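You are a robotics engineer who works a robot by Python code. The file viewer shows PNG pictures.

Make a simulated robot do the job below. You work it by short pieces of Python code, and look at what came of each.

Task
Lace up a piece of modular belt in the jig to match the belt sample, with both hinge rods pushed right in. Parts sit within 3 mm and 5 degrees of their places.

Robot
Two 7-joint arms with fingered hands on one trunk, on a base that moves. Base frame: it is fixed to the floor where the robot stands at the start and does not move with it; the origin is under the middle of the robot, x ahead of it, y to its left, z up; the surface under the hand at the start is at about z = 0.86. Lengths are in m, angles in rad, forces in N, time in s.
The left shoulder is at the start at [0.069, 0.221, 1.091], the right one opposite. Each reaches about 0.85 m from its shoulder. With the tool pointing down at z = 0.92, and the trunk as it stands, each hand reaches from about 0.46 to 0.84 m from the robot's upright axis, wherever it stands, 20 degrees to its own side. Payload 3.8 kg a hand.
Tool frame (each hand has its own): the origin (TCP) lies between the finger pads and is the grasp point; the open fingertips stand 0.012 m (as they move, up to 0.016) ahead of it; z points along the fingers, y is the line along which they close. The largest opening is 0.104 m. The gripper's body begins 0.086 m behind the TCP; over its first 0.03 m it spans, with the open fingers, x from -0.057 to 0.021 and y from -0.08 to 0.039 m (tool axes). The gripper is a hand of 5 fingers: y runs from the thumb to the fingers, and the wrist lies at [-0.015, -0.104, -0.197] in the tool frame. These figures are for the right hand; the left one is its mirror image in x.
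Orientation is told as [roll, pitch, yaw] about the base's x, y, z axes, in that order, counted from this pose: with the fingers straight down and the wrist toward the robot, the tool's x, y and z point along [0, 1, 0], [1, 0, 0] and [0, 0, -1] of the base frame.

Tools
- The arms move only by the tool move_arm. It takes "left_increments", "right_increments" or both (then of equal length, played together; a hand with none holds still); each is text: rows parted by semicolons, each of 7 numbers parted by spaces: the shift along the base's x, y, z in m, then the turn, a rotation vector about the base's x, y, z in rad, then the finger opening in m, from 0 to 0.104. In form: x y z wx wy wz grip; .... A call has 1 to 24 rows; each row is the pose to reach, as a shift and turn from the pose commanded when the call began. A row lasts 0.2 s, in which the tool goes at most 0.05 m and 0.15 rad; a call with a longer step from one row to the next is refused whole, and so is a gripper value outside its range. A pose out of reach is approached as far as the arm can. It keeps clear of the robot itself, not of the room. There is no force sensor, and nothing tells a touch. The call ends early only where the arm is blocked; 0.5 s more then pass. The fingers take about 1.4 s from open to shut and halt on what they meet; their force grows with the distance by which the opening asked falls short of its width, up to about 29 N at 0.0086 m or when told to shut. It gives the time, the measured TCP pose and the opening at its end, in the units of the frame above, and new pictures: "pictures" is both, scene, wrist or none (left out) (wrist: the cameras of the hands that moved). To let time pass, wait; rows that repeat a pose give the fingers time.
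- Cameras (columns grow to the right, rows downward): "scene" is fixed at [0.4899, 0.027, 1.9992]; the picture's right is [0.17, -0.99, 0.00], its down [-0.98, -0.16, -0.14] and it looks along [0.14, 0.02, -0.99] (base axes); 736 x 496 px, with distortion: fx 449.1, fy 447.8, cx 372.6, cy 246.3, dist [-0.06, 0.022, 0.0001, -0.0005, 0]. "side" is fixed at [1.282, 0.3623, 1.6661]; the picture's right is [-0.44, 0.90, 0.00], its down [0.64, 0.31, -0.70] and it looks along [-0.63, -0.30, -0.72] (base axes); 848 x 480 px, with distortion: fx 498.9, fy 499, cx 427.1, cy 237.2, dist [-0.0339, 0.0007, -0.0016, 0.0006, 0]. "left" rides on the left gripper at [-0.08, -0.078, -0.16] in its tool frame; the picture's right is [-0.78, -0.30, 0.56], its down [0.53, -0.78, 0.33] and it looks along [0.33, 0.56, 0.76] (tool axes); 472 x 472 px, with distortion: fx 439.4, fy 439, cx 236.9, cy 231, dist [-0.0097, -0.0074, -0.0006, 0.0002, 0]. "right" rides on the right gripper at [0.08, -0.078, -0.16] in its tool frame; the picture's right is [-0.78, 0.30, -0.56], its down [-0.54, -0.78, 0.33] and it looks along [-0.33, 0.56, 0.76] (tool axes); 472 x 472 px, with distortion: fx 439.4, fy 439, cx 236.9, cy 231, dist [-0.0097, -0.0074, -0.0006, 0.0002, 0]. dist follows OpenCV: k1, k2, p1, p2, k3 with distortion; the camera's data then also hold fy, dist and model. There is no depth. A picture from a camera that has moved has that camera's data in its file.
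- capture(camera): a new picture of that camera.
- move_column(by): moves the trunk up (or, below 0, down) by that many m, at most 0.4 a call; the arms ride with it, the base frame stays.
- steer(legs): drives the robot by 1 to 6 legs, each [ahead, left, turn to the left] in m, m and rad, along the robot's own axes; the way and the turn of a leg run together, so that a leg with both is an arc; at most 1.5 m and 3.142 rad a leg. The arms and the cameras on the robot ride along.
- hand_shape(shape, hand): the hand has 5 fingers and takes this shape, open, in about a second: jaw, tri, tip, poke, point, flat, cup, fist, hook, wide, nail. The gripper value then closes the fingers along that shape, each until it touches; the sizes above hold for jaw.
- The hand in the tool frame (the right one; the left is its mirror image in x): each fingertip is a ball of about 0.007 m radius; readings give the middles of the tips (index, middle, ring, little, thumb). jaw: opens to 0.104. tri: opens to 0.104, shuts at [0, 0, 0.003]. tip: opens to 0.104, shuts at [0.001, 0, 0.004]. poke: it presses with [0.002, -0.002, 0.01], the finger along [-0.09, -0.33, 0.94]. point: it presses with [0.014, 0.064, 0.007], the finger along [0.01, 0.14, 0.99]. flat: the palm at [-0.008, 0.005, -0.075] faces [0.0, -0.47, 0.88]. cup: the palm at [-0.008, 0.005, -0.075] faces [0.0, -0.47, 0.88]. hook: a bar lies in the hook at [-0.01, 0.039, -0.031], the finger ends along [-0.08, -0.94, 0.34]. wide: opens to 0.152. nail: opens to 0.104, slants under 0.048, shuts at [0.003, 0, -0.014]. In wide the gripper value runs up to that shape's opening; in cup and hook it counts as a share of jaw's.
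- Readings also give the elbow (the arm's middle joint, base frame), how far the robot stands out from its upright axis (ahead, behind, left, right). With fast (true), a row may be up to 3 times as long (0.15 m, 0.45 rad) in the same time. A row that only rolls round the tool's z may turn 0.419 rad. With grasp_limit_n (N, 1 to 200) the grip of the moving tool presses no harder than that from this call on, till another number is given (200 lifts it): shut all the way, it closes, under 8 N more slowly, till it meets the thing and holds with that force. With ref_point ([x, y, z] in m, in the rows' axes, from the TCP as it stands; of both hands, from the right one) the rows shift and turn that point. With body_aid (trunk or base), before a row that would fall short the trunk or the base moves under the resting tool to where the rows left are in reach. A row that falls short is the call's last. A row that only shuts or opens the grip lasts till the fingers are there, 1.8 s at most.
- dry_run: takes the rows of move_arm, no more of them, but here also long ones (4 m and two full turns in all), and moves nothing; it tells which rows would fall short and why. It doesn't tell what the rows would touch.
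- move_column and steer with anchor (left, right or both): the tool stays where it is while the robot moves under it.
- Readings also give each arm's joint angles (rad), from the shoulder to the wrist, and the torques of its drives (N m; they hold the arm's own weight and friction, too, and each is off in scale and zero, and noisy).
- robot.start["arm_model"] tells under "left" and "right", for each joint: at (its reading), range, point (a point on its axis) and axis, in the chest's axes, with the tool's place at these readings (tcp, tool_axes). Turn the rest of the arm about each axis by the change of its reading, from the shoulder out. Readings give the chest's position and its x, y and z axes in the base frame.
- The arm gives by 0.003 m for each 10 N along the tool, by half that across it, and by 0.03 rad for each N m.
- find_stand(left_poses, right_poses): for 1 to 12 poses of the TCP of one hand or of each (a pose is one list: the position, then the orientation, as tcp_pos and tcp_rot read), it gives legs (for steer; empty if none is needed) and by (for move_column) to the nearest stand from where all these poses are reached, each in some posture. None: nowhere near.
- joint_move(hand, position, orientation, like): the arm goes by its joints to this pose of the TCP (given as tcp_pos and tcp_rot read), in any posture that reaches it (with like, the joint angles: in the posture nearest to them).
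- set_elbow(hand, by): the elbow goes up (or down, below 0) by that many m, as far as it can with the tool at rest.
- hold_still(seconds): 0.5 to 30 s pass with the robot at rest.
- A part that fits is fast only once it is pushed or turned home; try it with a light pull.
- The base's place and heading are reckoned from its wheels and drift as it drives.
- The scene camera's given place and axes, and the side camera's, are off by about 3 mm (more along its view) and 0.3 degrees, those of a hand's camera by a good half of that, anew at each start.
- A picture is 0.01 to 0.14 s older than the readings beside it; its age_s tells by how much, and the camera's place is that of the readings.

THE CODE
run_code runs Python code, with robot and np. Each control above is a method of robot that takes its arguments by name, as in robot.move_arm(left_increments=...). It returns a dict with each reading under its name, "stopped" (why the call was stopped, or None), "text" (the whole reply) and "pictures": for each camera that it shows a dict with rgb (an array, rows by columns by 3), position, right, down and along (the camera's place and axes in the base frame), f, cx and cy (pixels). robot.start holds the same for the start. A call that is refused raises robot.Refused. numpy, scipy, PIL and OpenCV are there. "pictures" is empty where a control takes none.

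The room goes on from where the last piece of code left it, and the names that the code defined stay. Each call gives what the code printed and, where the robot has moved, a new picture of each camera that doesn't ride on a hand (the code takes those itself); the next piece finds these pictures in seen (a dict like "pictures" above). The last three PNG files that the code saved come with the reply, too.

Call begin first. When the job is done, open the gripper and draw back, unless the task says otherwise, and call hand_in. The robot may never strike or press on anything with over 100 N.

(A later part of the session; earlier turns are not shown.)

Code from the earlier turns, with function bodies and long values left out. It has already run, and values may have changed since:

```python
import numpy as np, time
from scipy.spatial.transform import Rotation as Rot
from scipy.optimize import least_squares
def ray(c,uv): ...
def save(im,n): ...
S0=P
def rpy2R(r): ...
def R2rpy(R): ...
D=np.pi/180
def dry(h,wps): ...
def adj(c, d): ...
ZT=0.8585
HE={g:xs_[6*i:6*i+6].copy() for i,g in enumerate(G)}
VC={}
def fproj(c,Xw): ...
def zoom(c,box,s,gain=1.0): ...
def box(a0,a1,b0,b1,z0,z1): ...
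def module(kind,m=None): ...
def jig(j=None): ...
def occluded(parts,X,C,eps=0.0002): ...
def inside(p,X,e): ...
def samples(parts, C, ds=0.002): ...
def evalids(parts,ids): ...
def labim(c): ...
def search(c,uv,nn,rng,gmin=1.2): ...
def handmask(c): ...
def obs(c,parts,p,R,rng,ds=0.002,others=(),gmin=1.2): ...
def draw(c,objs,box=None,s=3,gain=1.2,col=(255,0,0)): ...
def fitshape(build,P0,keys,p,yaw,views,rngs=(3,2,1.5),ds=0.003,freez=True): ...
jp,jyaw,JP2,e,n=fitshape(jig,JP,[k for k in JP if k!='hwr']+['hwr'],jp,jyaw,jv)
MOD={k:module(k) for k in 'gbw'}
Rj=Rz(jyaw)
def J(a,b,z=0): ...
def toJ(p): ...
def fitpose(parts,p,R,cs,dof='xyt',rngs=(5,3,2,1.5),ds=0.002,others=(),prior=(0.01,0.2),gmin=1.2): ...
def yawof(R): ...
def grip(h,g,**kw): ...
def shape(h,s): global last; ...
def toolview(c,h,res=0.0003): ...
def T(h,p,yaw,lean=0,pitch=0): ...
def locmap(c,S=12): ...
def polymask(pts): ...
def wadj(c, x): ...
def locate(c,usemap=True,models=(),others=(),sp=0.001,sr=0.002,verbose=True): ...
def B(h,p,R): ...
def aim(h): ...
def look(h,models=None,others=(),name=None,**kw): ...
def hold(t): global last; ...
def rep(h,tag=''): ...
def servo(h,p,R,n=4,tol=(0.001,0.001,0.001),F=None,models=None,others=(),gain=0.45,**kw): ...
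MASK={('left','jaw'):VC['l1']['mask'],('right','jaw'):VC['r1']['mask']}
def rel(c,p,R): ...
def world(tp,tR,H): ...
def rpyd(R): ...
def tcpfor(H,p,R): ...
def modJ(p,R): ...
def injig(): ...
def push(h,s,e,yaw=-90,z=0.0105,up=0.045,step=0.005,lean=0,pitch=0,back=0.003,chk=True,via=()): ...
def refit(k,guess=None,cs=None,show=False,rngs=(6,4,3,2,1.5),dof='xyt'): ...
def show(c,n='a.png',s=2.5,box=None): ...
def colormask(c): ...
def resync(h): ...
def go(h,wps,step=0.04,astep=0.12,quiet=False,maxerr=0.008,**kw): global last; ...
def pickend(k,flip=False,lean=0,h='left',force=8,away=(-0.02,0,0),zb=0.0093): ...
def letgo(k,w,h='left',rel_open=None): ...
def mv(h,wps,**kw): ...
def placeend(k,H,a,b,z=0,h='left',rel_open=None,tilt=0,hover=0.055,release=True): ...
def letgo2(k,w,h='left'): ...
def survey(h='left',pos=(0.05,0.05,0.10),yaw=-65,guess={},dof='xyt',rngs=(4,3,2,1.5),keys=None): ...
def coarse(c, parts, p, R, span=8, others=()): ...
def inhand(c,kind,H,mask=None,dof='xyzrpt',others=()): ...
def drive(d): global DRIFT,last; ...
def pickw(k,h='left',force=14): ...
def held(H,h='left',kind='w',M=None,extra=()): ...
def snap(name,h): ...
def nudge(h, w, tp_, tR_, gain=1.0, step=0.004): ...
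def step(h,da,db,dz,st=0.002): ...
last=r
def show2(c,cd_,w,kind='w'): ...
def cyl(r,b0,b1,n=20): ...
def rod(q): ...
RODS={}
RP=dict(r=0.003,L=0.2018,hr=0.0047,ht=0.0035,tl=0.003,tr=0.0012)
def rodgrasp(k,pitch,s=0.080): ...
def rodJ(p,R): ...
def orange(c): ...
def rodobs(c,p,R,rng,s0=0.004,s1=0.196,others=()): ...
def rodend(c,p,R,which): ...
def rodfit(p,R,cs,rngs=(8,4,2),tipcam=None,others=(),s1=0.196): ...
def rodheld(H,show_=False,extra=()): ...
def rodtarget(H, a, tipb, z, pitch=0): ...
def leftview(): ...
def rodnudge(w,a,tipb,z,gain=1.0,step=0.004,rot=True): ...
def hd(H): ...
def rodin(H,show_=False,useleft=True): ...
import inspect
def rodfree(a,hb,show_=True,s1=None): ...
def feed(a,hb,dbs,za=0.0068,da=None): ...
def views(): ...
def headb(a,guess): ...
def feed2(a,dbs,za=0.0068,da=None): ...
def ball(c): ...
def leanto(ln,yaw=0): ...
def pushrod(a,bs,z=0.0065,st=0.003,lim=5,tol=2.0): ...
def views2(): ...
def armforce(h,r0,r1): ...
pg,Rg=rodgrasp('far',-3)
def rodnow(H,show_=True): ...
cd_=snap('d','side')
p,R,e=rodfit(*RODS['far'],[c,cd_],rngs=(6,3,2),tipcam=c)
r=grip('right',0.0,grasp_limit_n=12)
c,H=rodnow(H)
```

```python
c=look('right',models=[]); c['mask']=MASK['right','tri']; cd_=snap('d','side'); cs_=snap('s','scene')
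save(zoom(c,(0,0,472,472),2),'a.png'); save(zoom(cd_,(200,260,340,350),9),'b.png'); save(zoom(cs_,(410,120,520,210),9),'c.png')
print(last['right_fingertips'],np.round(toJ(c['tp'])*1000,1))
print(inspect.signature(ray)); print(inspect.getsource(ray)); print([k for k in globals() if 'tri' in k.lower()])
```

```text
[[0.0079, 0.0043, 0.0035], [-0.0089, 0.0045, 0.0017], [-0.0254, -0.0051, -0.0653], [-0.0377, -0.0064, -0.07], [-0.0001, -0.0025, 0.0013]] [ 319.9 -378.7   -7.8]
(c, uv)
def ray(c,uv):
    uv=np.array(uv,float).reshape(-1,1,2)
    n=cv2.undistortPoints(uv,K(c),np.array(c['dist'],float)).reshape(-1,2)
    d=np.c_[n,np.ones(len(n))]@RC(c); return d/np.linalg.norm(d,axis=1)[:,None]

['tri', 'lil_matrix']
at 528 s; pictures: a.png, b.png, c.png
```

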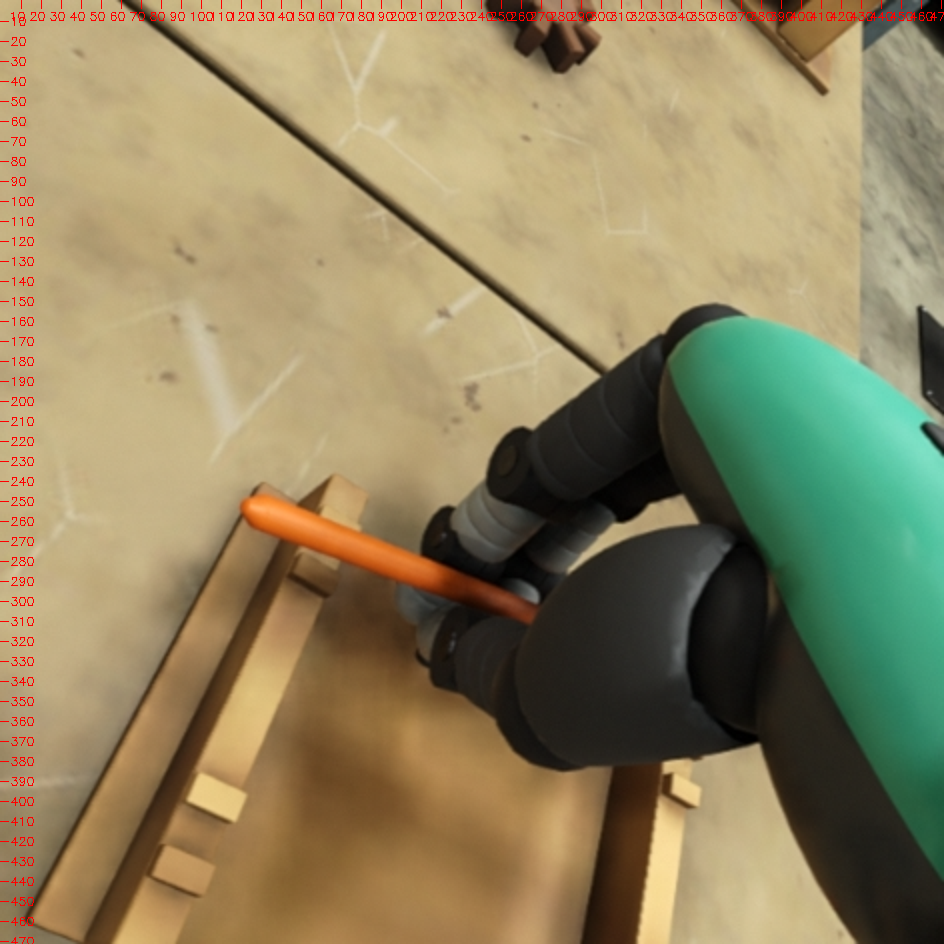

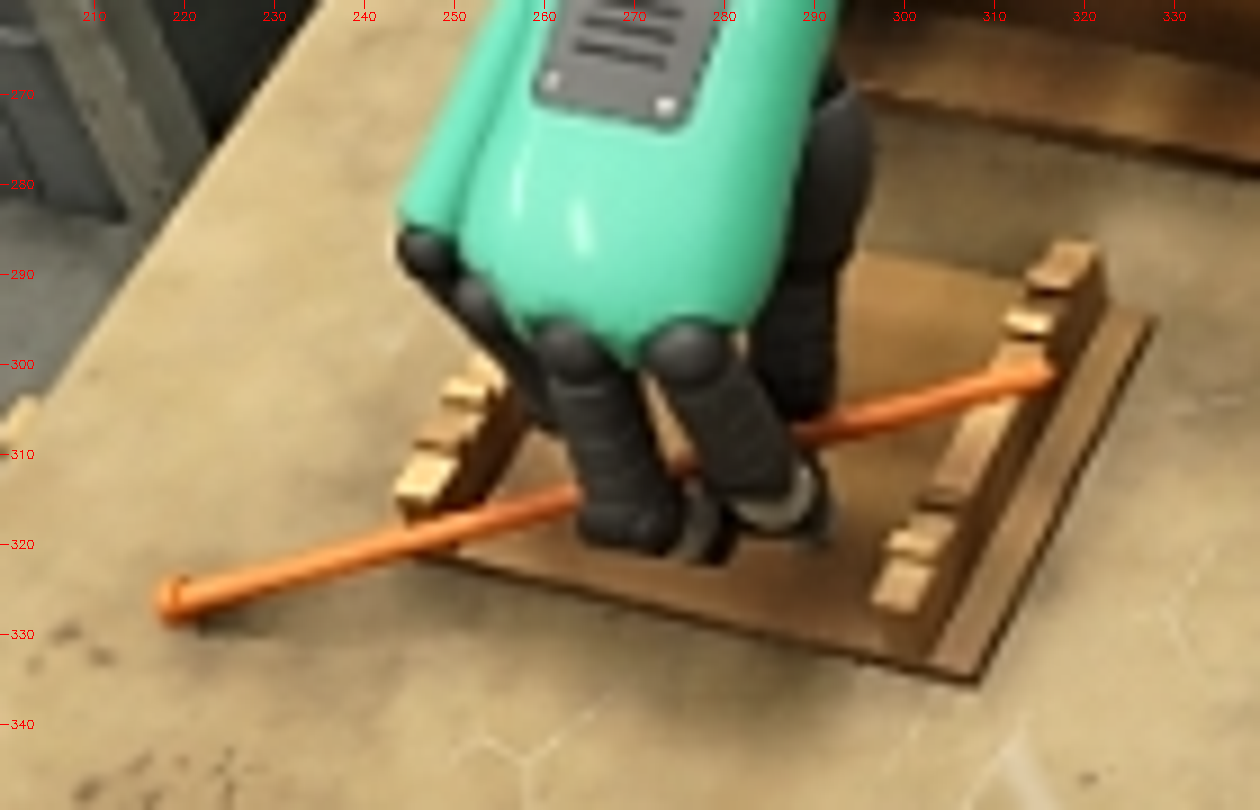

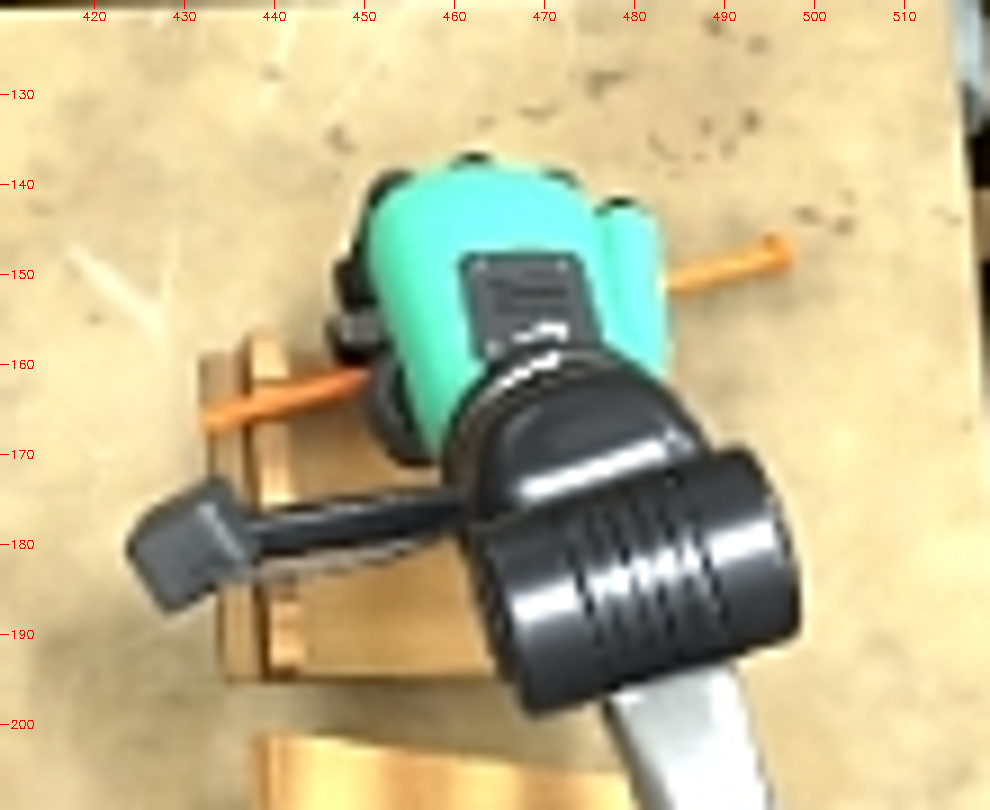

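```python
def tri3(obs_):
    A=np.zeros((3,3)); b=np.zeros(3)
    for c_,uv in obs_:
        d=ray(c_,uv)[0]; Pm=np.eye(3)-np.outer(d,d); w=1/np.linalg.norm(c_['position']-pg)**2; A+=w*Pm; b+=w*Pm@c_['position']
    X=np.linalg.solve(A,b); return X,[np.round(fproj(c_,X[None])[0]-uv,1) for c_,uv in obs_]
def onz(c_,uv,z):
    d=ray(c_,uv)[0]; return c_['position']+d*(z-c_['position'][2])/d[2]
Xh,e=tri3([(cd_,(218.5,326.3)),(cs_,(495.5,147.8))]); print('head',np.round(toJ(Xh)*1000,1),e)
Xt,e=tri3([(cd_,(316.3,300.8)),(cs_,(432,166.5)),(c,(121,254))]); print('tip',np.round(toJ(Xt)*1000,1),e,np.linalg.norm(Xt-Xh))
d=(Xt-Xh)/np.linalg.norm(Xt-Xh); R_=Rot.from_rotvec(np.cross(Rj[:,1],d)/np.linalg.norm(np.cross(Rj[:,1],d))*np.arccos(d@Rj[:,1])).as_matrix()@Rj
p,R,e=rodfit(Xt-d*RP['L'],R_,[c,cd_,cs_],rngs=(4,3,2),tipcam=None); print(rodJ(p,R),e); H=rel(c,p,R); hd(H); RW=(p,R)
print('table z',(ZT-jp[2])*1000)
for nm,uv,z in [('base far-left',(308,335.3),ZT+0.003),('base near-left',(328,294.7),ZT+0.003),('base far-right',(244,321),ZT+0.003),('railR top far outer',(243.5,314),0.8876+0.004),('railR top far inner',(247.7,315.2),0.8876+0.004),('railL top far',(296.7,326),0.8876+0.004),('railL top far2',(301,327.2),0.8876+0.004)]:
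    print(nm,np.round(toJ(onz(cd_,uv,z))*1000,1))
save(np.hstack([draw(c,[(MOD['r'],p,R)],(0,100,400,472),s=2.2)[:800],draw(cd_,[(MOD['r'],p,R)],(200,220,360,360),s=5.8)[:800]]),'a.png')
```

```text
head [ 365.6 -501.9  -34.2] [array([0.5, 0.1]), array([ 0.5, -0.2])]
tip [ 299.7 -319.    22.8] [array([0.1, 0. ]), array([0.1, 0.1]), array([ 0., -0.])] 0.2025240909717157
tip [ 300.4 -318.6   22.1] head [ 367.3 -500.4  -34.3] yaw 20.22 rise 16.23 ([37, 62, 7], 0.31, None)
   inhand dir° [-18.13 -16.87] axis [  0.    3.2 -11.1] tip x 60.2 hand rpy [ 0.06 -2.81 11.89] cmd [-0.03 -2.9  11.97]
table z -40.26970615904168
base far-left [ 339.2 -329.6  -37.3]
base near-left [ 239.4 -329.5  -37.3]
base far-right [ 340.4 -463.2  -37.3]
railR top far outer [ 343.2 -453.9   -7.2]
railR top far inner [ 343.7 -444.8   -7.2]
railL top far [ 342.7 -345.    -7.2]
railL top far2 [ 343.2 -336.2   -7.2]
at 528 s; pictures: a.png
```

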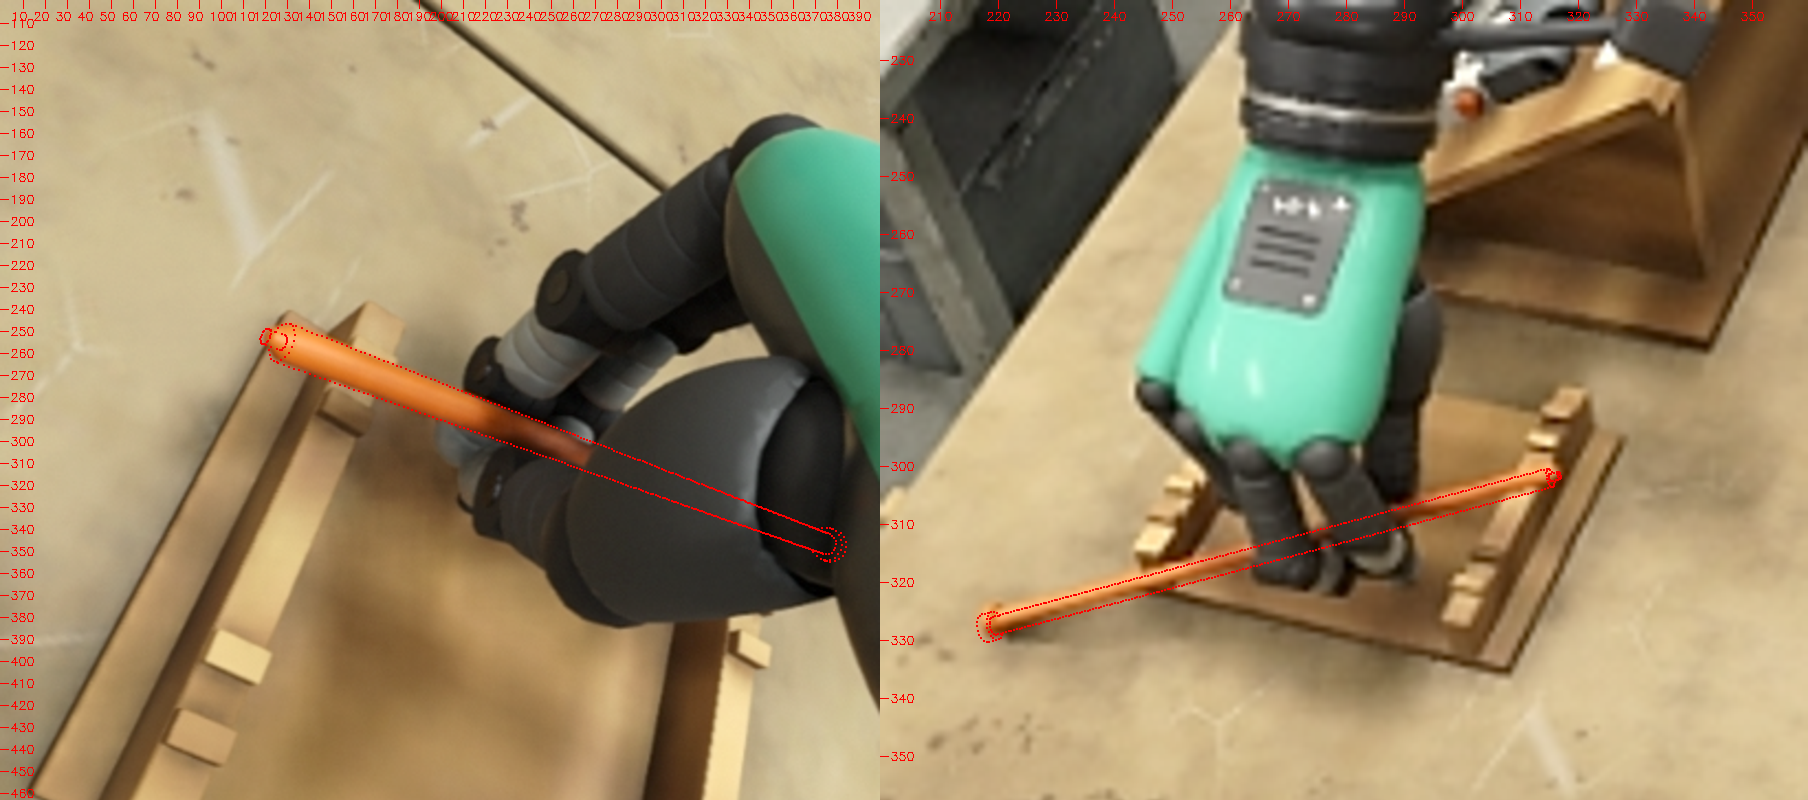

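```python
def rodany(pR,show_=True,extra=(),rngs=(8,4,2)):
    c=look('right',models=[]); c['mask']=MASK['right','tri']; cd_=snap('d','side'); cs_=snap('s','scene')
    p,R,e=rodfit(*pR,[c,cd_,cs_]+list(extra),rngs=rngs,tipcam=c); H=rel(c,p,R); print(rodJ(p,R),e,'tcp',np.round(toJ(c['tp'])*1000,1)); hd(H)
    if show_:
        save(np.hstack([draw(c,[(MOD['r'],p,R)],(0,100,400,472),s=2.2)[:800],zoom(cd_,(200,250,350,350),8)[:800]]),'a.png')
    return c,(p,R)
def pivot(pR,dtip):
    p,R=pR; d=R[:,1]*RP['L']+dtip; d/=np.linalg.norm(d); return p,Rot.from_rotvec(np.cross(R[:,1],d)).as_matrix()@R
step('right',-2,0,-13,0.002)
c,RW=rodany(pivot(RW,Rj@np.array([-0.003,0,-0.0185])))
```

```text
tip [ 298.5 -316.1    1.2] head [ 367.9 -502.2  -34.9] yaw 20.43 rise 10.29 ([30, 62, 9], 0.28, np.float64(-1.9)) tcp [ 318.2 -378.5  -21. ]
   inhand dir° [-19.1  -11.15] axis [ 0.   4.1 -9.9] tip x 62.5 hand rpy [ 0.05 -2.84 11.85] cmd [-0.03 -2.9  11.97]
at 530 s; pictures: scene, side
```

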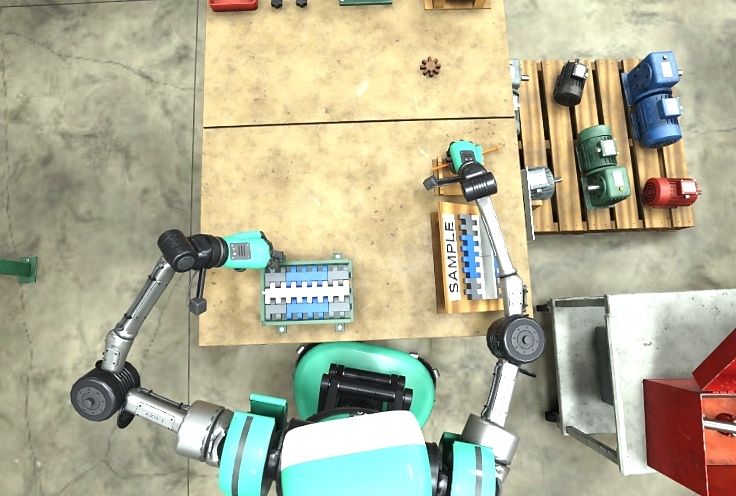

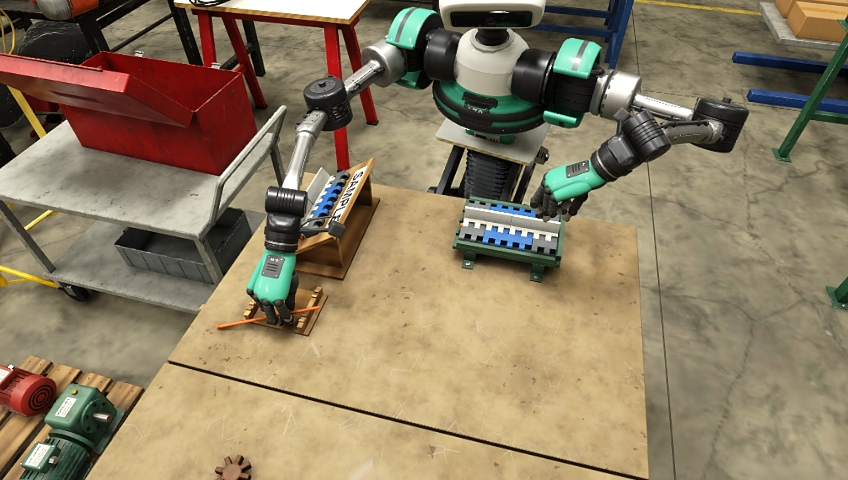

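```python
def rodany(pR,show_=True,extra=(),rngs=(8,4,2)):
    c=look('right',models=[]); c['mask']=MASK['right','tri']; cd_=snap('d','side'); cs_=snap('s','scene')
    p,R,e=rodfit(*pR,[c,cd_,cs_]+list(extra),rngs=rngs,tipcam=c); H=rel(c,p,R); print(rodJ(p,R),e,'tcp',np.round(toJ(c['tp'])*1000,1)); hd(H)
    if show_:
        save(np.hstack([draw(c,[(MOD['r'],p,R)],(0,100,400,472),s=2.0)[:700],zoom(cd_,(200,250,350,350),7)[:700]]),'a.png')
    return c,(p,R)
step('right',0,0,-1,0.002)
go('right',[(None,None,0.0035),(None,None,0.0035),(None,None,0.007),(None,None,0.007),(None,None,0.0105),(None,None,0.014),(None,None,0.018),(None,None,0.022)],quiet=True,grasp_limit_n=5)
c,RW=rodany(pivot(RW,Rj@np.array([0,0,-0.008])))
```

```text
tip [ 296.8 -316.4   -8.1] head [ 364.1 -504.5  -36.2] yaw 19.69 rise 8.01 ([29, 56, 8], 0.18, np.float64(-1.1)) tcp [ 318.3 -378.8  -19.3]
   inhand dir° [-18.61  -8.77] axis [ 0.   0.9 -1.8] tip x 62.5 hand rpy [ 0.14 -2.81 11.9 ] cmd [-0.03 -2.9  11.97]
at 533 s; pictures: scene, side, a.png
```

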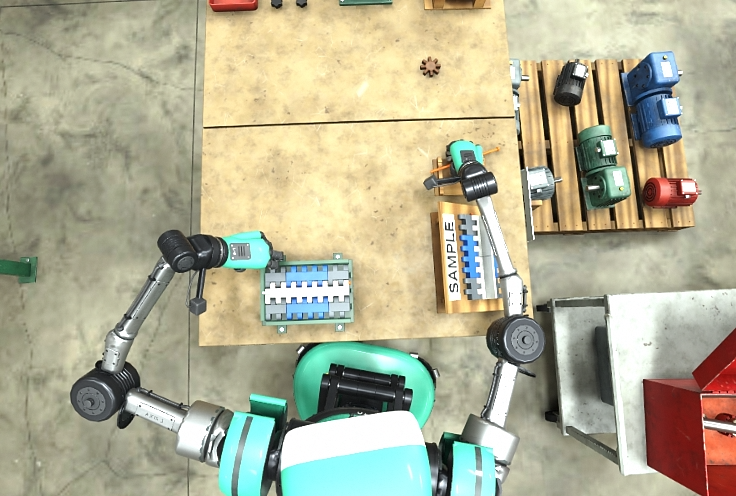

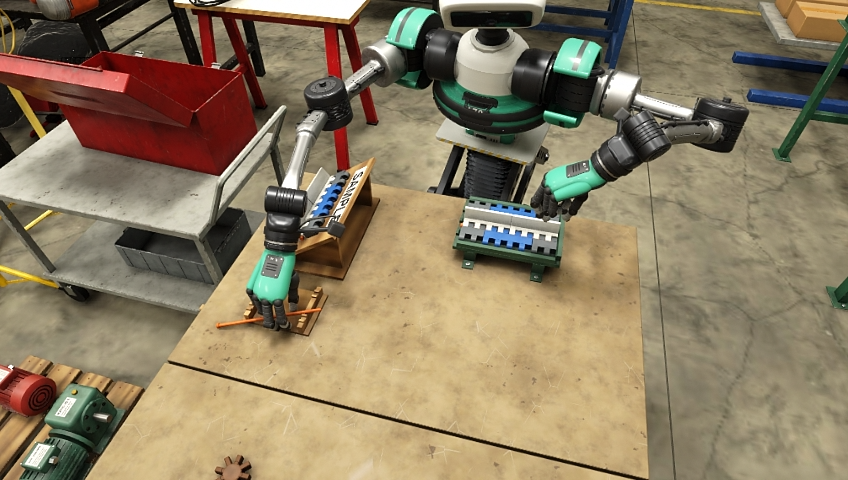

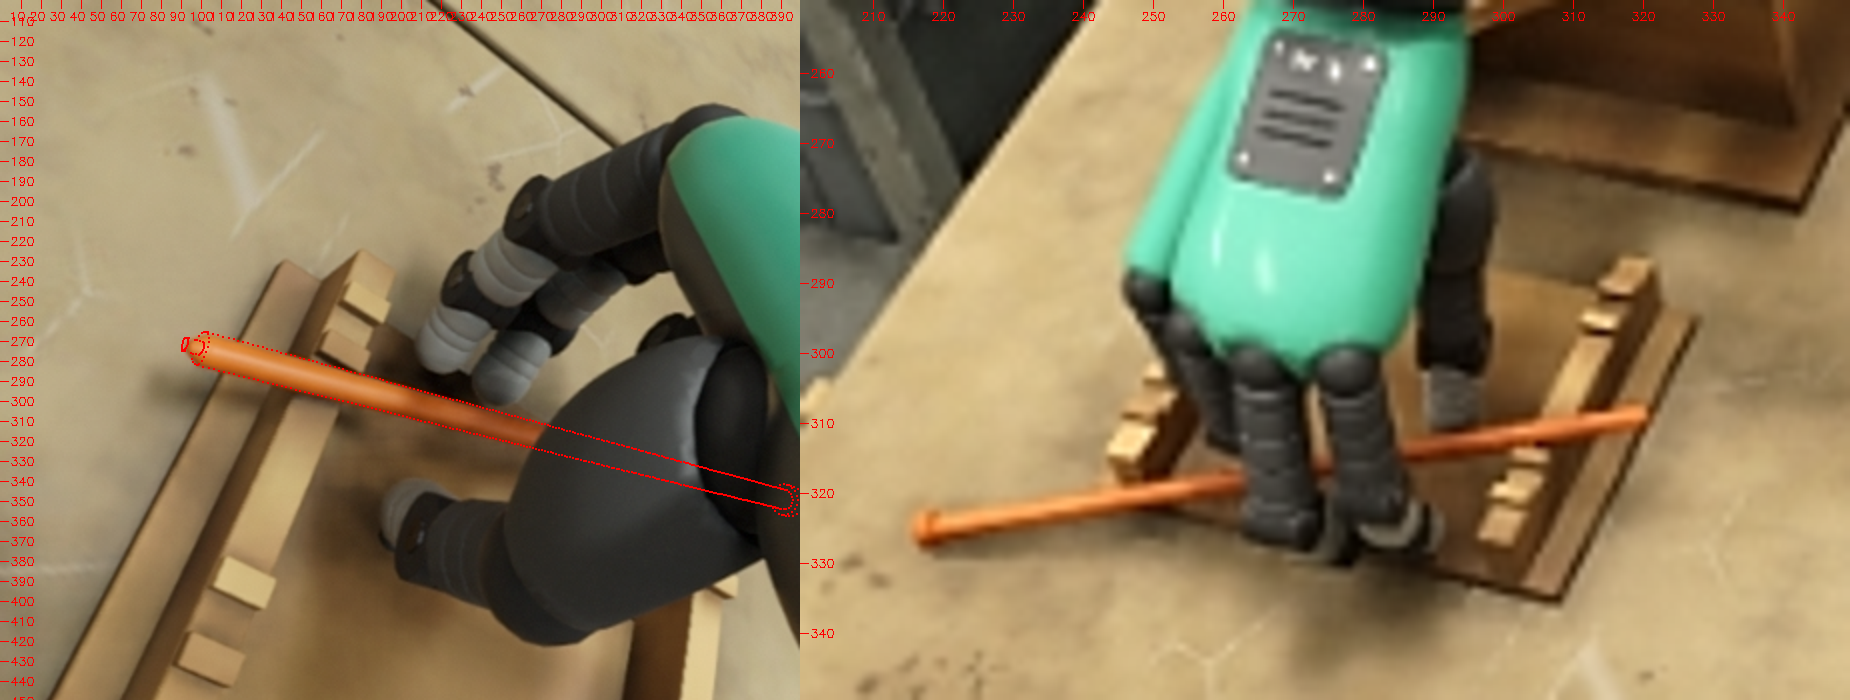

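```python
step('right',0,0,45,0.01)
c0=c
c,RW=rodany(RW,extra=[c0],rngs=(4,3,2))
def rodgrasp2(pR,s,pitch,zt=0.004,yt=-0.0005,dyaw=0):
    p,R=pR; x=R[:,1]; z=np.array([0,0,-1.])-x*(-x[2]); z/=np.linalg.norm(z); y=np.cross(z,x); Rg=np.c_[x,y,z]
    Rg=Rot.from_rotvec(x*pitch*D).as_matrix()@Rg; Rg=Rot.from_rotvec(-Rg[:,2]*dyaw*D).as_matrix()@Rg
    return p+x*(RP['L']-s)-Rg@np.array([0,yt,zt]),Rg
for pt in (0,-5,-10,-15):
    p_,R_=rodgrasp2(RW,0.100,pt); print(pt,np.round(toJ(p_)*1000,1),np.round(R2rpy(R_)/D,1),dry('right',[(p_+[0,0,0.04],R_,None),(p_,R_,None)]).split('\n')[0][:200])
```

```text
tip [ 295.7 -316.1   -6.3] head [ 363.9 -503.6  -36.6] yaw 20.00 rise 8.64 ([43, 70, 1, 28], 0.37, np.float64(0.9)) tcp [ 317.2 -379.9   24.5]
   inhand dir° [-18.88  -9.51] axis [ 0.  -0.4 41.2] tip x 63.8 hand rpy [ 0.04 -2.85 11.85] cmd [-0.03 -2.9  11.97]
0 [ 330.2 -409.4  -17.4] [ 8.6  0.  31.8] right hand would fall short: row 1, 2 (row 1: joint 7 at its end (1 is at the shoulder); short by 0.027 m and 0.314 rad; the last pose is in reach with the trunk moved by -0.1 m; with body_aid the rob
-5 [ 329.8 -409.5  -17.4] [ 8.7 -4.9 31. ] right hand would fall short: row 1, 2 (row 1: joint 7 at its end (1 is at the shoulder); short by 0.026 m and 0.279 rad; the last pose is in reach with the trunk moved by -0.05 m; with body_aid the ro
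-10 [ 329.5 -409.6  -17.4] [ 8.8 -9.9 30.3] right hand would fall short: row 1, 2 (row 1: joint 7 at its end (1 is at the shoulder); short by 0.025 m and 0.279 rad; the last pose is in reach with the trunk moved by -0.15 m; with body_aid the ro
-15 [ 329.2 -409.8  -17.4] [  8.9 -14.8  29.5] right hand would fall short: row 1, 2 (row 1: joint 7 at its end (1 is at the shoulder); short by 0.023 m and 0.279 rad; another posture of the arm reaches the last pose; with body_aid the robot looks
at 535 s; pictures: scene, side, a.png
```

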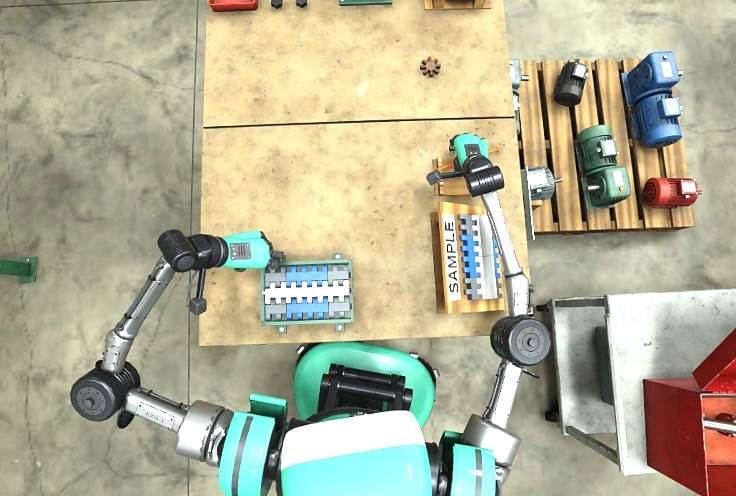

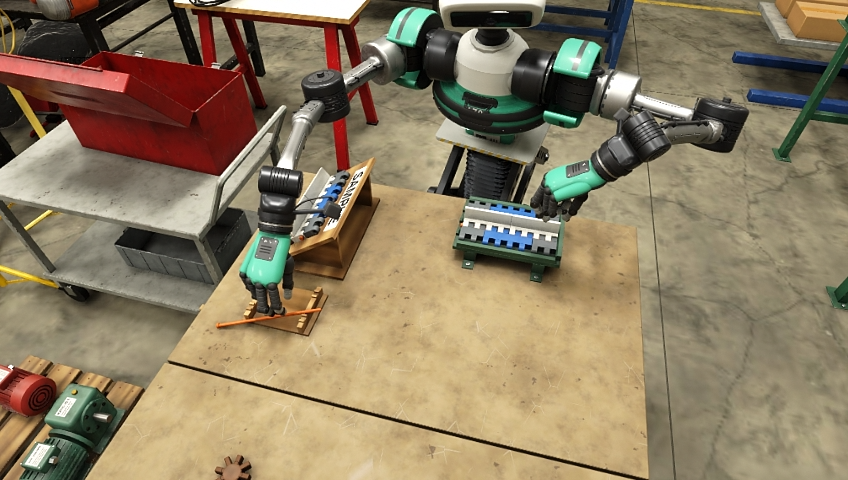

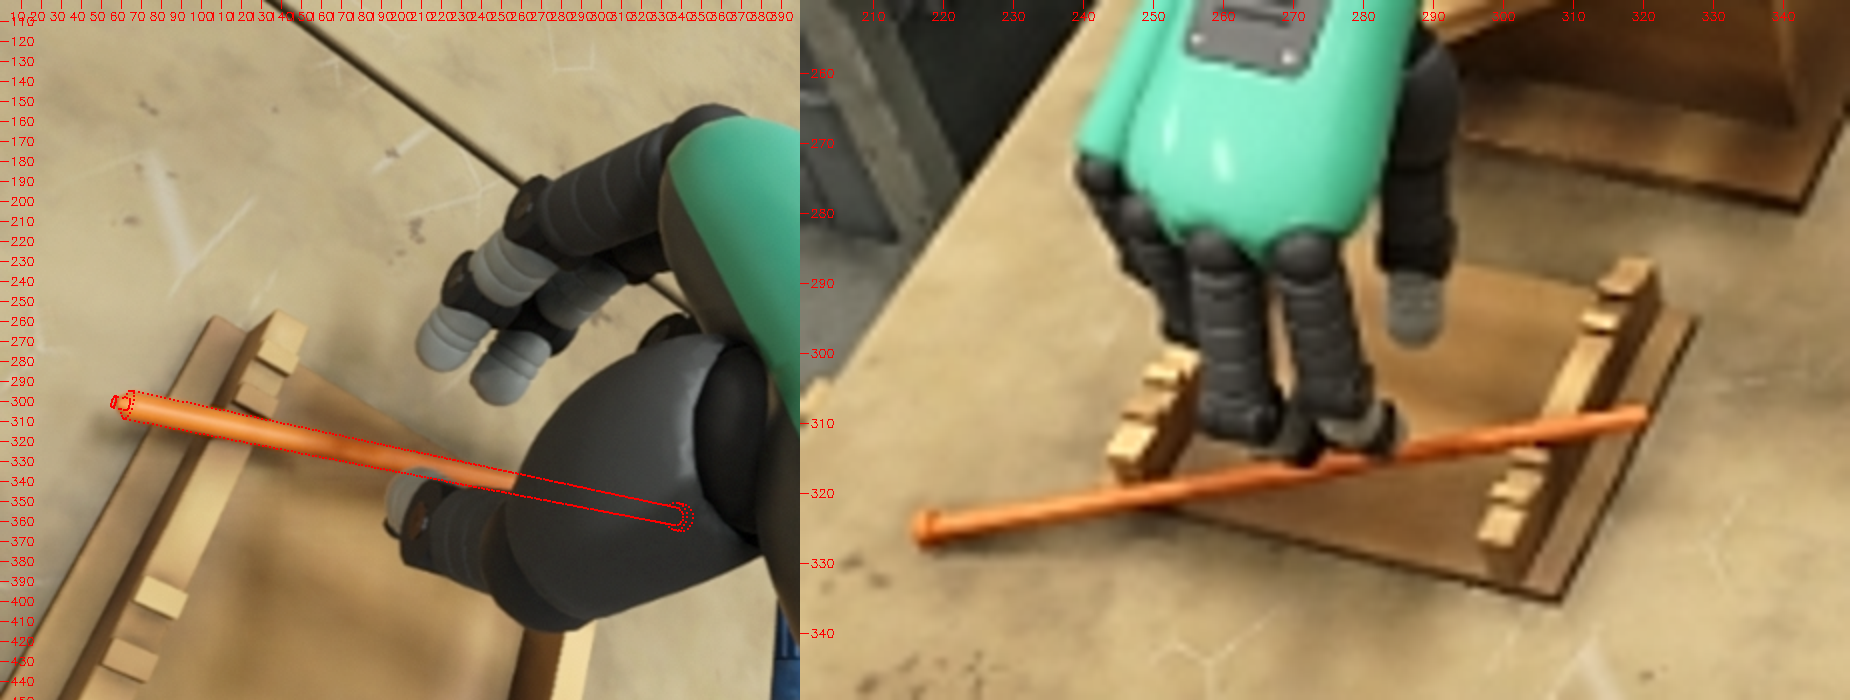

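```python
am=robot.start['arm_model']['right']; print(am if not isinstance(am,dict) else {k:v for k,v in am.items()})
print(last['text'])
def pose6(p,R): return list(map(float,np.r_[p,R2rpy(R)]))
p_,R_=rodgrasp2(RW,0.100,-5)
r=robot.find_stand(right_poses=[pose6(p_,R_),pose6(p_+[0,0,0.08],R_)]); print(r['text'])
```

```text
{'at': [1.78163, 0.7943, -0.78941, 2.01411, -1.86837, 1.99927, -2.16142], 'range': [[-1.15192, 2.96706], [-0.40143, 2.56563], [-2.56563, 2.56563], [0.03491, 2.51327], [-2.86234, 2.86234], [-2.00713, 2.00713], [-3.00197, 3.00197]], 'point': [[0.0396, -0.1521, 0.0002], [0.0396, -0.2211, 0.0002], [0.0997, -0.2836, 0.0131], [0.25, -0.4147, 0.0666], [0.2748, -0.3482, 0.1493], [0.2793, -0.1797, 0.2954], [0.3207, -0.1797, 0.2592]], 'axis': [[0.0, -1.0, 0.0], [0.2095, 0.0, -0.9778], [0.6852, -0.7134, 0.1468], [-0.64, -0.4935, 0.5889], [0.0201, 0.7554, 0.6549], [-0.5467, 0.5568, -0.6254], [0.7531, 0.0004, -0.6579]], 'slides': [False, False, False, False, False, False, False], 'tcp': [0.4221, -0.1646, 0.1238], 'tool_axes': [[-0.0003, 1.0, 0.0002], [0.9787, 0.0003, 0.2055], [0.2055, 0.0003, -0.9787]]}
time: 534.8
left_tcp_pos: [0.551, 0.2797, 1.02]
left_tcp_rot: [0.001, 0.005, -1.279]
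left_opening: 0.0236
left_shape: tri
left_fingertips: [[-0.0085, 0.0185, 0.0038], [0.0078, 0.0175, 0.0039], [0.0245, -0.0078, -0.0559], [0.0359, -0.0084, -0.0616], [0.0001, -0.018, 0.002]]
left_joint angles: [1.897, 1.48, -1.349, 1.963, 2.154, -1.408, -0.73]
left_joint torques: [8.4, -2.04, 6.71, -0.7, 0.39, 0.54, 0.21]
left_elbow: [0.2501, 0.5116, 1.1116]
right_tcp_pos: [0.8979, -0.1233, 0.9228]
right_tcp_rot: [0.0, -0.05, 0.206]
right_opening: 0.0226
right_shape: tri
right_fingertips: [[0.0074, 0.0175, 0.0035], [-0.0086, 0.0189, 0.003], [-0.0254, -0.0073, -0.0551], [-0.0355, -0.008, -0.0614], [-0.0007, -0.0193, 0.0039]]
right_joint angles: [1.74, 0.293, -1.417, 0.763, -1.888, 0.977, -2.84]
right_joint torques: [20.55, 1.14, 4.91, 0.48, -0.36, -0.68, -0.15]
right_elbow: [0.4822, -0.2785, 1.0928]
right joints allow a turn about the tool's z of: [0.873, 0.0]
trunk travel left (down, up): [-0.179, 0.277]
robot x, y, heading: [0.1266, -0.0025, -0.003]
stands out: [0.828, 0.346, 0.574, 0.347]
chest position: [0.1558, 0.0005, 1.1045]
chest axes: [[0.9801, -0.0046, -0.1985], [0.0047, 1.0, -0.0001], [0.1985, -0.0008, 0.9801]]
legs: [[0.15, 0.0, 0.0]]
by: 0.0
at 535 s; pictures: scene, side
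```

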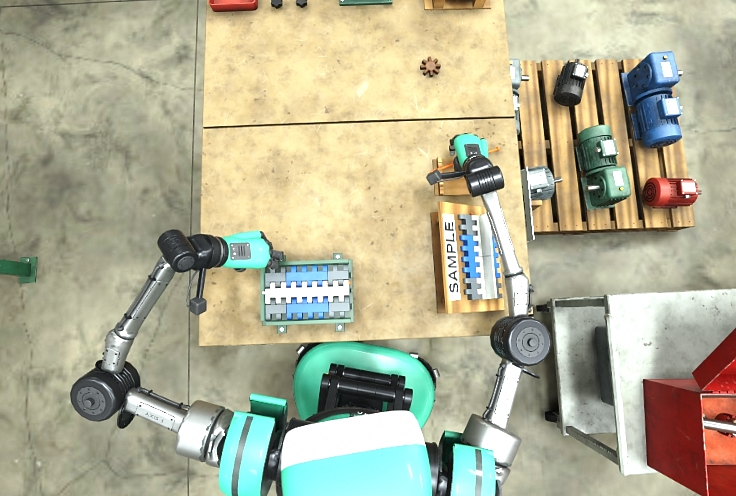

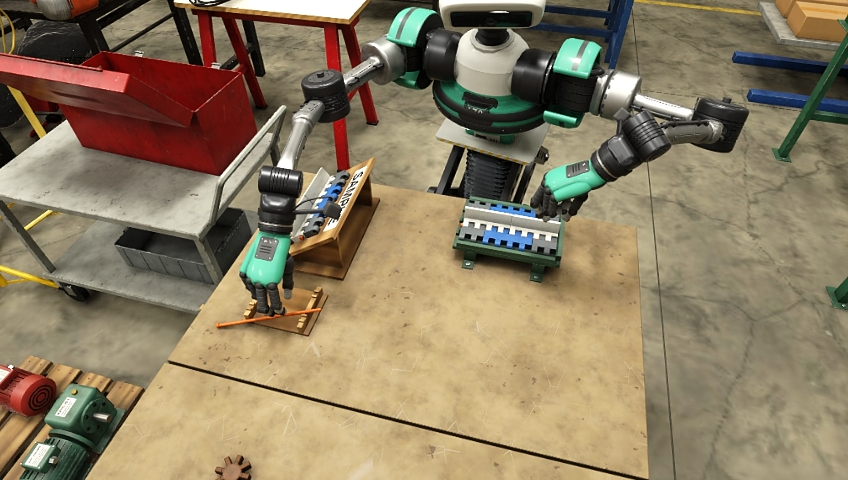

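```python
def fk(q,h='right',r=None):
    r=r or last; m=robot.start['arm_model'][h]; Rm=np.eye(3); t=np.zeros(3); pts=[]
    for i in range(7):
        pt=np.array(m['point'][i]); ax=np.array(m['axis'][i]); pts.append(Rm@pt+t)
        Ri=Rot.from_rotvec(ax/np.linalg.norm(ax)*(q[i]-m['at'][i])).as_matrix(); t=t+Rm@(pt-Ri@pt); Rm=Rm@Ri
    C=np.array(r['chest axes']).T; cp=np.array(r['chest position'])
    return cp+C@(Rm@np.array(m['tcp'])+t),C@Rm@np.array(m['tool_axes']).T,[cp+C@x for x in pts]
q=np.array(last['right_joint angles']); p,R,pts=fk(q); print(p,np.round(R2rpy(R),3),np.round(pts,3))
def ik(p,R,q0,w=0.01):
    rg=np.array(am['range'])
    def f(q):
        p2,R2,_=fk(q); return np.r_[(p2-p)*10,Rot.from_matrix(R2@R.T).as_rotvec(),w*(q-q0)]
    s=least_squares(f,np.clip(q0,rg[:,0]+.06,rg[:,1]-.06),bounds=(rg[:,0]+.05,rg[:,1]-.05)); return np.round(s.x,2),round(np.linalg.norm(s.fun[:6]),4),np.round(fk(s.x)[2][3],3)
qf=q.copy(); qf[4]+=np.pi; qf[5]*=-1; qf[6]+=np.pi; print(np.round(fk(qf)[0],4),np.round(R2rpy(fk(qf)[1]),3))
for pt in (0,-5,-10): 
    p_,R_=rodgrasp2(RW,0.100,pt); print(pt,ik(p_,R_,qf),ik(p_,R_,q))
qj=np.array([1.7,0.6,-1.3,1.7,1.1,-1.4,1.0])
print(ik(J(-0.019,-0.21,0.01),Rj@rpy2R([0,0,0]),qj)); print(ik(J(-0.019,-0.12,0.01),Rj@rpy2R([15*D,0,0]),qj))
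ph,Rh=np.array([0.86,-0.05,1.16]),rpy2R([0,-50*D,12*D]); qa,e,el=ik(ph,Rh,q); print(qa,e,el)
qb=qa.copy(); qb[4]+=np.pi; qb[5]*=-1; qb[6]+=np.pi
for t in np.linspace(0,1,7): print(np.round(fk(qa+(qb-qa)*t)[0],3))
```

```text
[ 0.8967 -0.1216  0.9231] [ 0.    -0.051  0.209] [[ 0.194 -0.152  1.097]
 [ 0.194 -0.221  1.097]
 [ 0.277 -0.246  1.094]
 [ 0.481 -0.278  1.093]
 [ 0.588 -0.258  1.097]
 [ 0.788 -0.16   1.115]
 [ 0.822 -0.153  1.073]]
[ 0.8966 -0.1215  0.9232] [ 0.    -0.051  0.209]
0 (array([ 1.68,  0.11, -1.13,  0.19,  1.58, -0.93, -0.57]), np.float64(0.1538), array([ 0.487, -0.228,  1.082])) (array([ 1.78,  0.39, -1.74,  0.82, -1.57,  0.66, -2.95]), np.float64(0.3535), array([ 0.474, -0.306,  1.094]))
-5 (array([ 1.66,  0.12, -1.08,  0.19,  1.61, -0.92, -0.62]), np.float64(0.0916), array([ 0.486, -0.232,  1.079])) (array([ 1.77,  0.43, -1.74,  0.87, -1.57,  0.6 , -2.95]), np.float64(0.3122), array([ 0.471, -0.318,  1.092]))
-10 (array([ 1.64,  0.14, -1.03,  0.2 ,  1.64, -0.9 , -0.68]), np.float64(0.0319), array([ 0.486, -0.238,  1.075])) (array([ 1.76,  0.47, -1.75,  0.92, -1.57,  0.52, -2.95]), np.float64(0.2748), array([ 0.466, -0.329,  1.089]))
(array([ 1.62,  0.7 , -1.4 ,  2.37,  0.9 , -1.6 ,  1.4 ]), np.float64(0.0001), array([ 0.433, -0.388,  1.064]))
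(array([ 1.51,  0.53, -1.37,  2.31,  0.81, -1.5 ,  1.58]), np.float64(0.0001), array([ 0.452, -0.346,  1.035]))
[ 1.65  0.53 -1.1   1.57 -2.81  0.89 -2.17] 0.0003 [ 0.459 -0.346  1.079]
[ 0.859 -0.051  1.157]
[0.798 0.053 1.176]
[0.75  0.082 1.256]
[0.761 0.041 1.327]
[ 0.814 -0.021  1.327]
[ 0.86  -0.056  1.256]
[ 0.859 -0.051  1.157]
at 535 s; pictures: none, as the robot has not moved
```

```python
cd_=VC['d']; c=VC['right']
save(np.hstack([zoom(c,(80,230,180,330),8),zoom(cd_,(280,295,330,345),16)]),'a.png')
for s in (0.08,0.09,0.10):
  for pt in (-10,-15,-20):
    p_,R_=rodgrasp2(RW,s,pt,dyaw=1.5); print(s,pt,np.round(R2rpy(R_)/D,1),ik(p_,R_,qf), 'thumb z',round(toJ(p_+R_@[0,-0.014,0.003])[2]*1000-7,1),'mid z',round(toJ(p_+R_@[-0.009,0.007,0.004])[2]*1000-7,1))
```

```text
0.08 -10 [  8.5 -10.1  31.8] (array([ 1.61,  0.2 , -1.07,  0.37,  1.62, -0.92, -0.58]), np.float64(0.0008), array([ 0.483, -0.256,  1.064])) thumb z -26.7 mid z -25.3
0.08 -15 [  8.5 -15.1  31. ] (array([ 1.53,  0.34, -1.08,  0.63,  1.62, -0.82, -0.48]), np.float64(0.0003), array([ 0.472, -0.294,  1.042])) thumb z -27.9 mid z -24.7
0.08 -20 [  8.6 -20.   30.2] (array([ 1.46,  0.42, -1.06,  0.78,  1.62, -0.72, -0.46]), np.float64(0.0003), array([ 0.462, -0.316,  1.026])) thumb z -29.0 mid z -24.1
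0.09 -10 [  8.5 -10.1  31.8] (array([ 1.65,  0.13, -1.03,  0.2 ,  1.65, -0.93, -0.69]), np.float64(0.0147), array([ 0.486, -0.236,  1.075])) thumb z -28.2 mid z -26.8
0.09 -15 [  8.5 -15.1  31. ] (array([ 1.54,  0.3 , -1.05,  0.54,  1.64, -0.84, -0.56]), np.float64(0.0004), array([ 0.475, -0.285,  1.046])) thumb z -29.4 mid z -26.2
0.09 -20 [  8.6 -20.   30.2] (array([ 1.47,  0.39, -1.03,  0.71,  1.64, -0.74, -0.53]), np.float64(0.0003), array([ 0.465, -0.31 ,  1.028])) thumb z -30.5 mid z -25.6
0.1 -10 [  8.5 -10.1  31.8] (array([ 1.64,  0.14, -1.03,  0.2 ,  1.65, -0.91, -0.71]), np.float64(0.0405), array([ 0.486, -0.238,  1.075])) thumb z -29.7 mid z -28.3
0.1 -15 [  8.5 -15.1  31. ] (array([ 1.57,  0.25, -1.01,  0.4 ,  1.66, -0.86, -0.66]), np.float64(0.0007), array([ 0.48 , -0.27 ,  1.053])) thumb z -30.9 mid z -27.7
0.1 -20 [  8.6 -20.   30.2] (array([ 1.48,  0.36, -1.  ,  0.62,  1.66, -0.76, -0.6 ]), np.float64(0.0004), array([ 0.468, -0.302,  1.031])) thumb z -32.0 mid z -27.1
at 535 s; pictures: a.png
```

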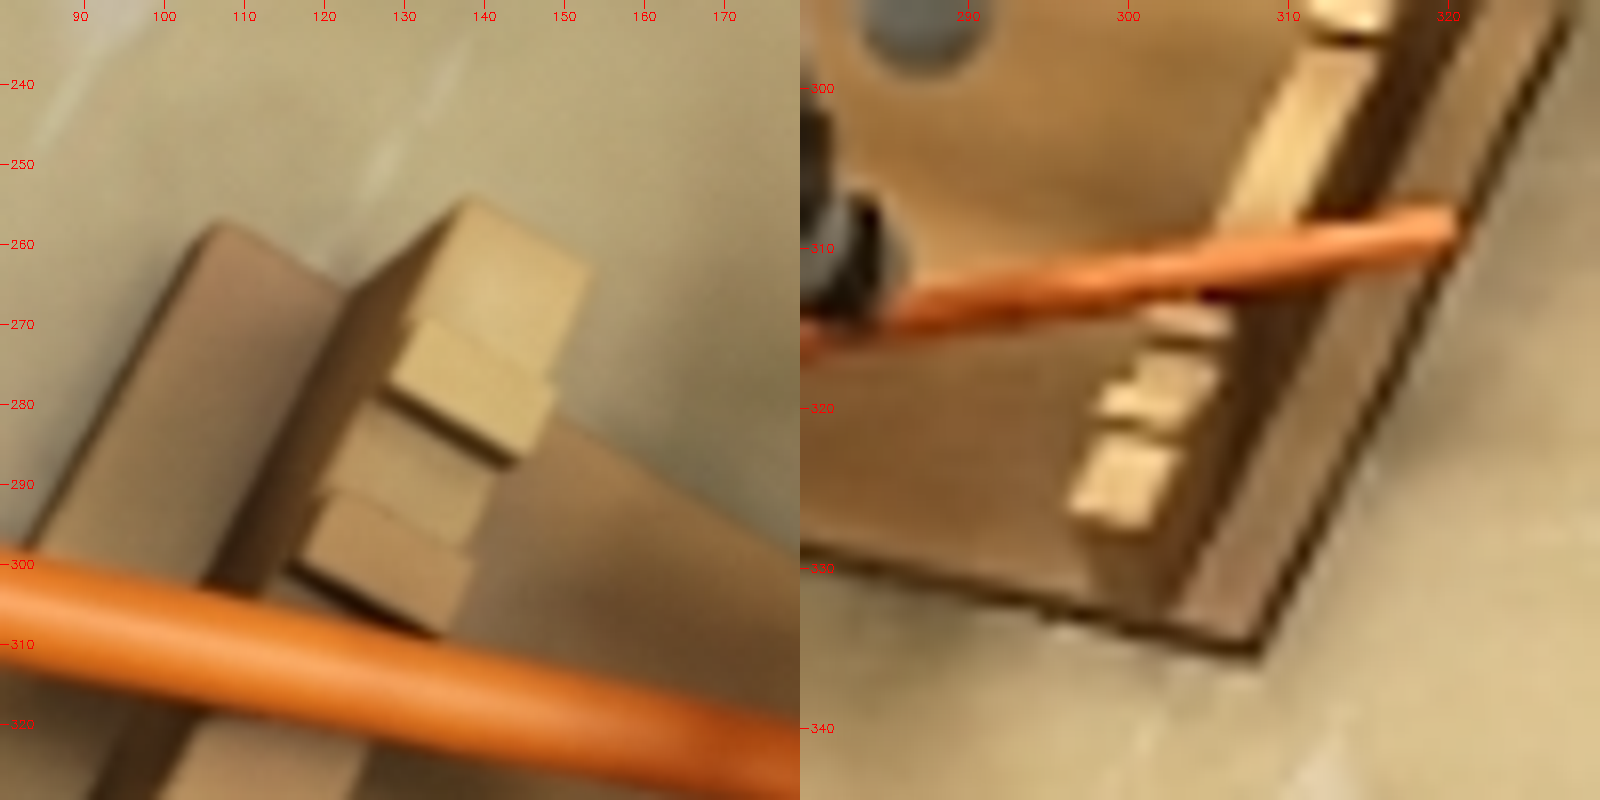

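```python
for nm,o in [('base corner',[(c,(107,257)),(cd_,(307.6,334.6))]),('rail corner',[(c,(138,254.3)),(cd_,(301,327.3))])]:
    X,e=tri3(o); print(nm,np.round(toJ(X)*1000,1),e)
# sample high points from earlier clear pictures
cs0=adj(S0['scene'],HE['scene']) if 'scene' in S0 else None
print(type(S0),list(S0.keys())[:6])
cs_=snap('s','scene'); save(np.hstack([zoom(cs_,(420,190,530,325),6)[:800],zoom(cd_,(270,140,390,275),6)[:800]]),'a.png')
```

```text
base corner [ 339.3 -329.9  -34.8] [array([-0., -0.]), array([-0., -0.])]
rail corner [ 339.1 -339.8  -14.5] [array([-0., -0.]), array([-0.2, -0. ])]
<class 'dict'> ['scene', 'right', 'left', 'side']
at 535 s; pictures: a.png
```

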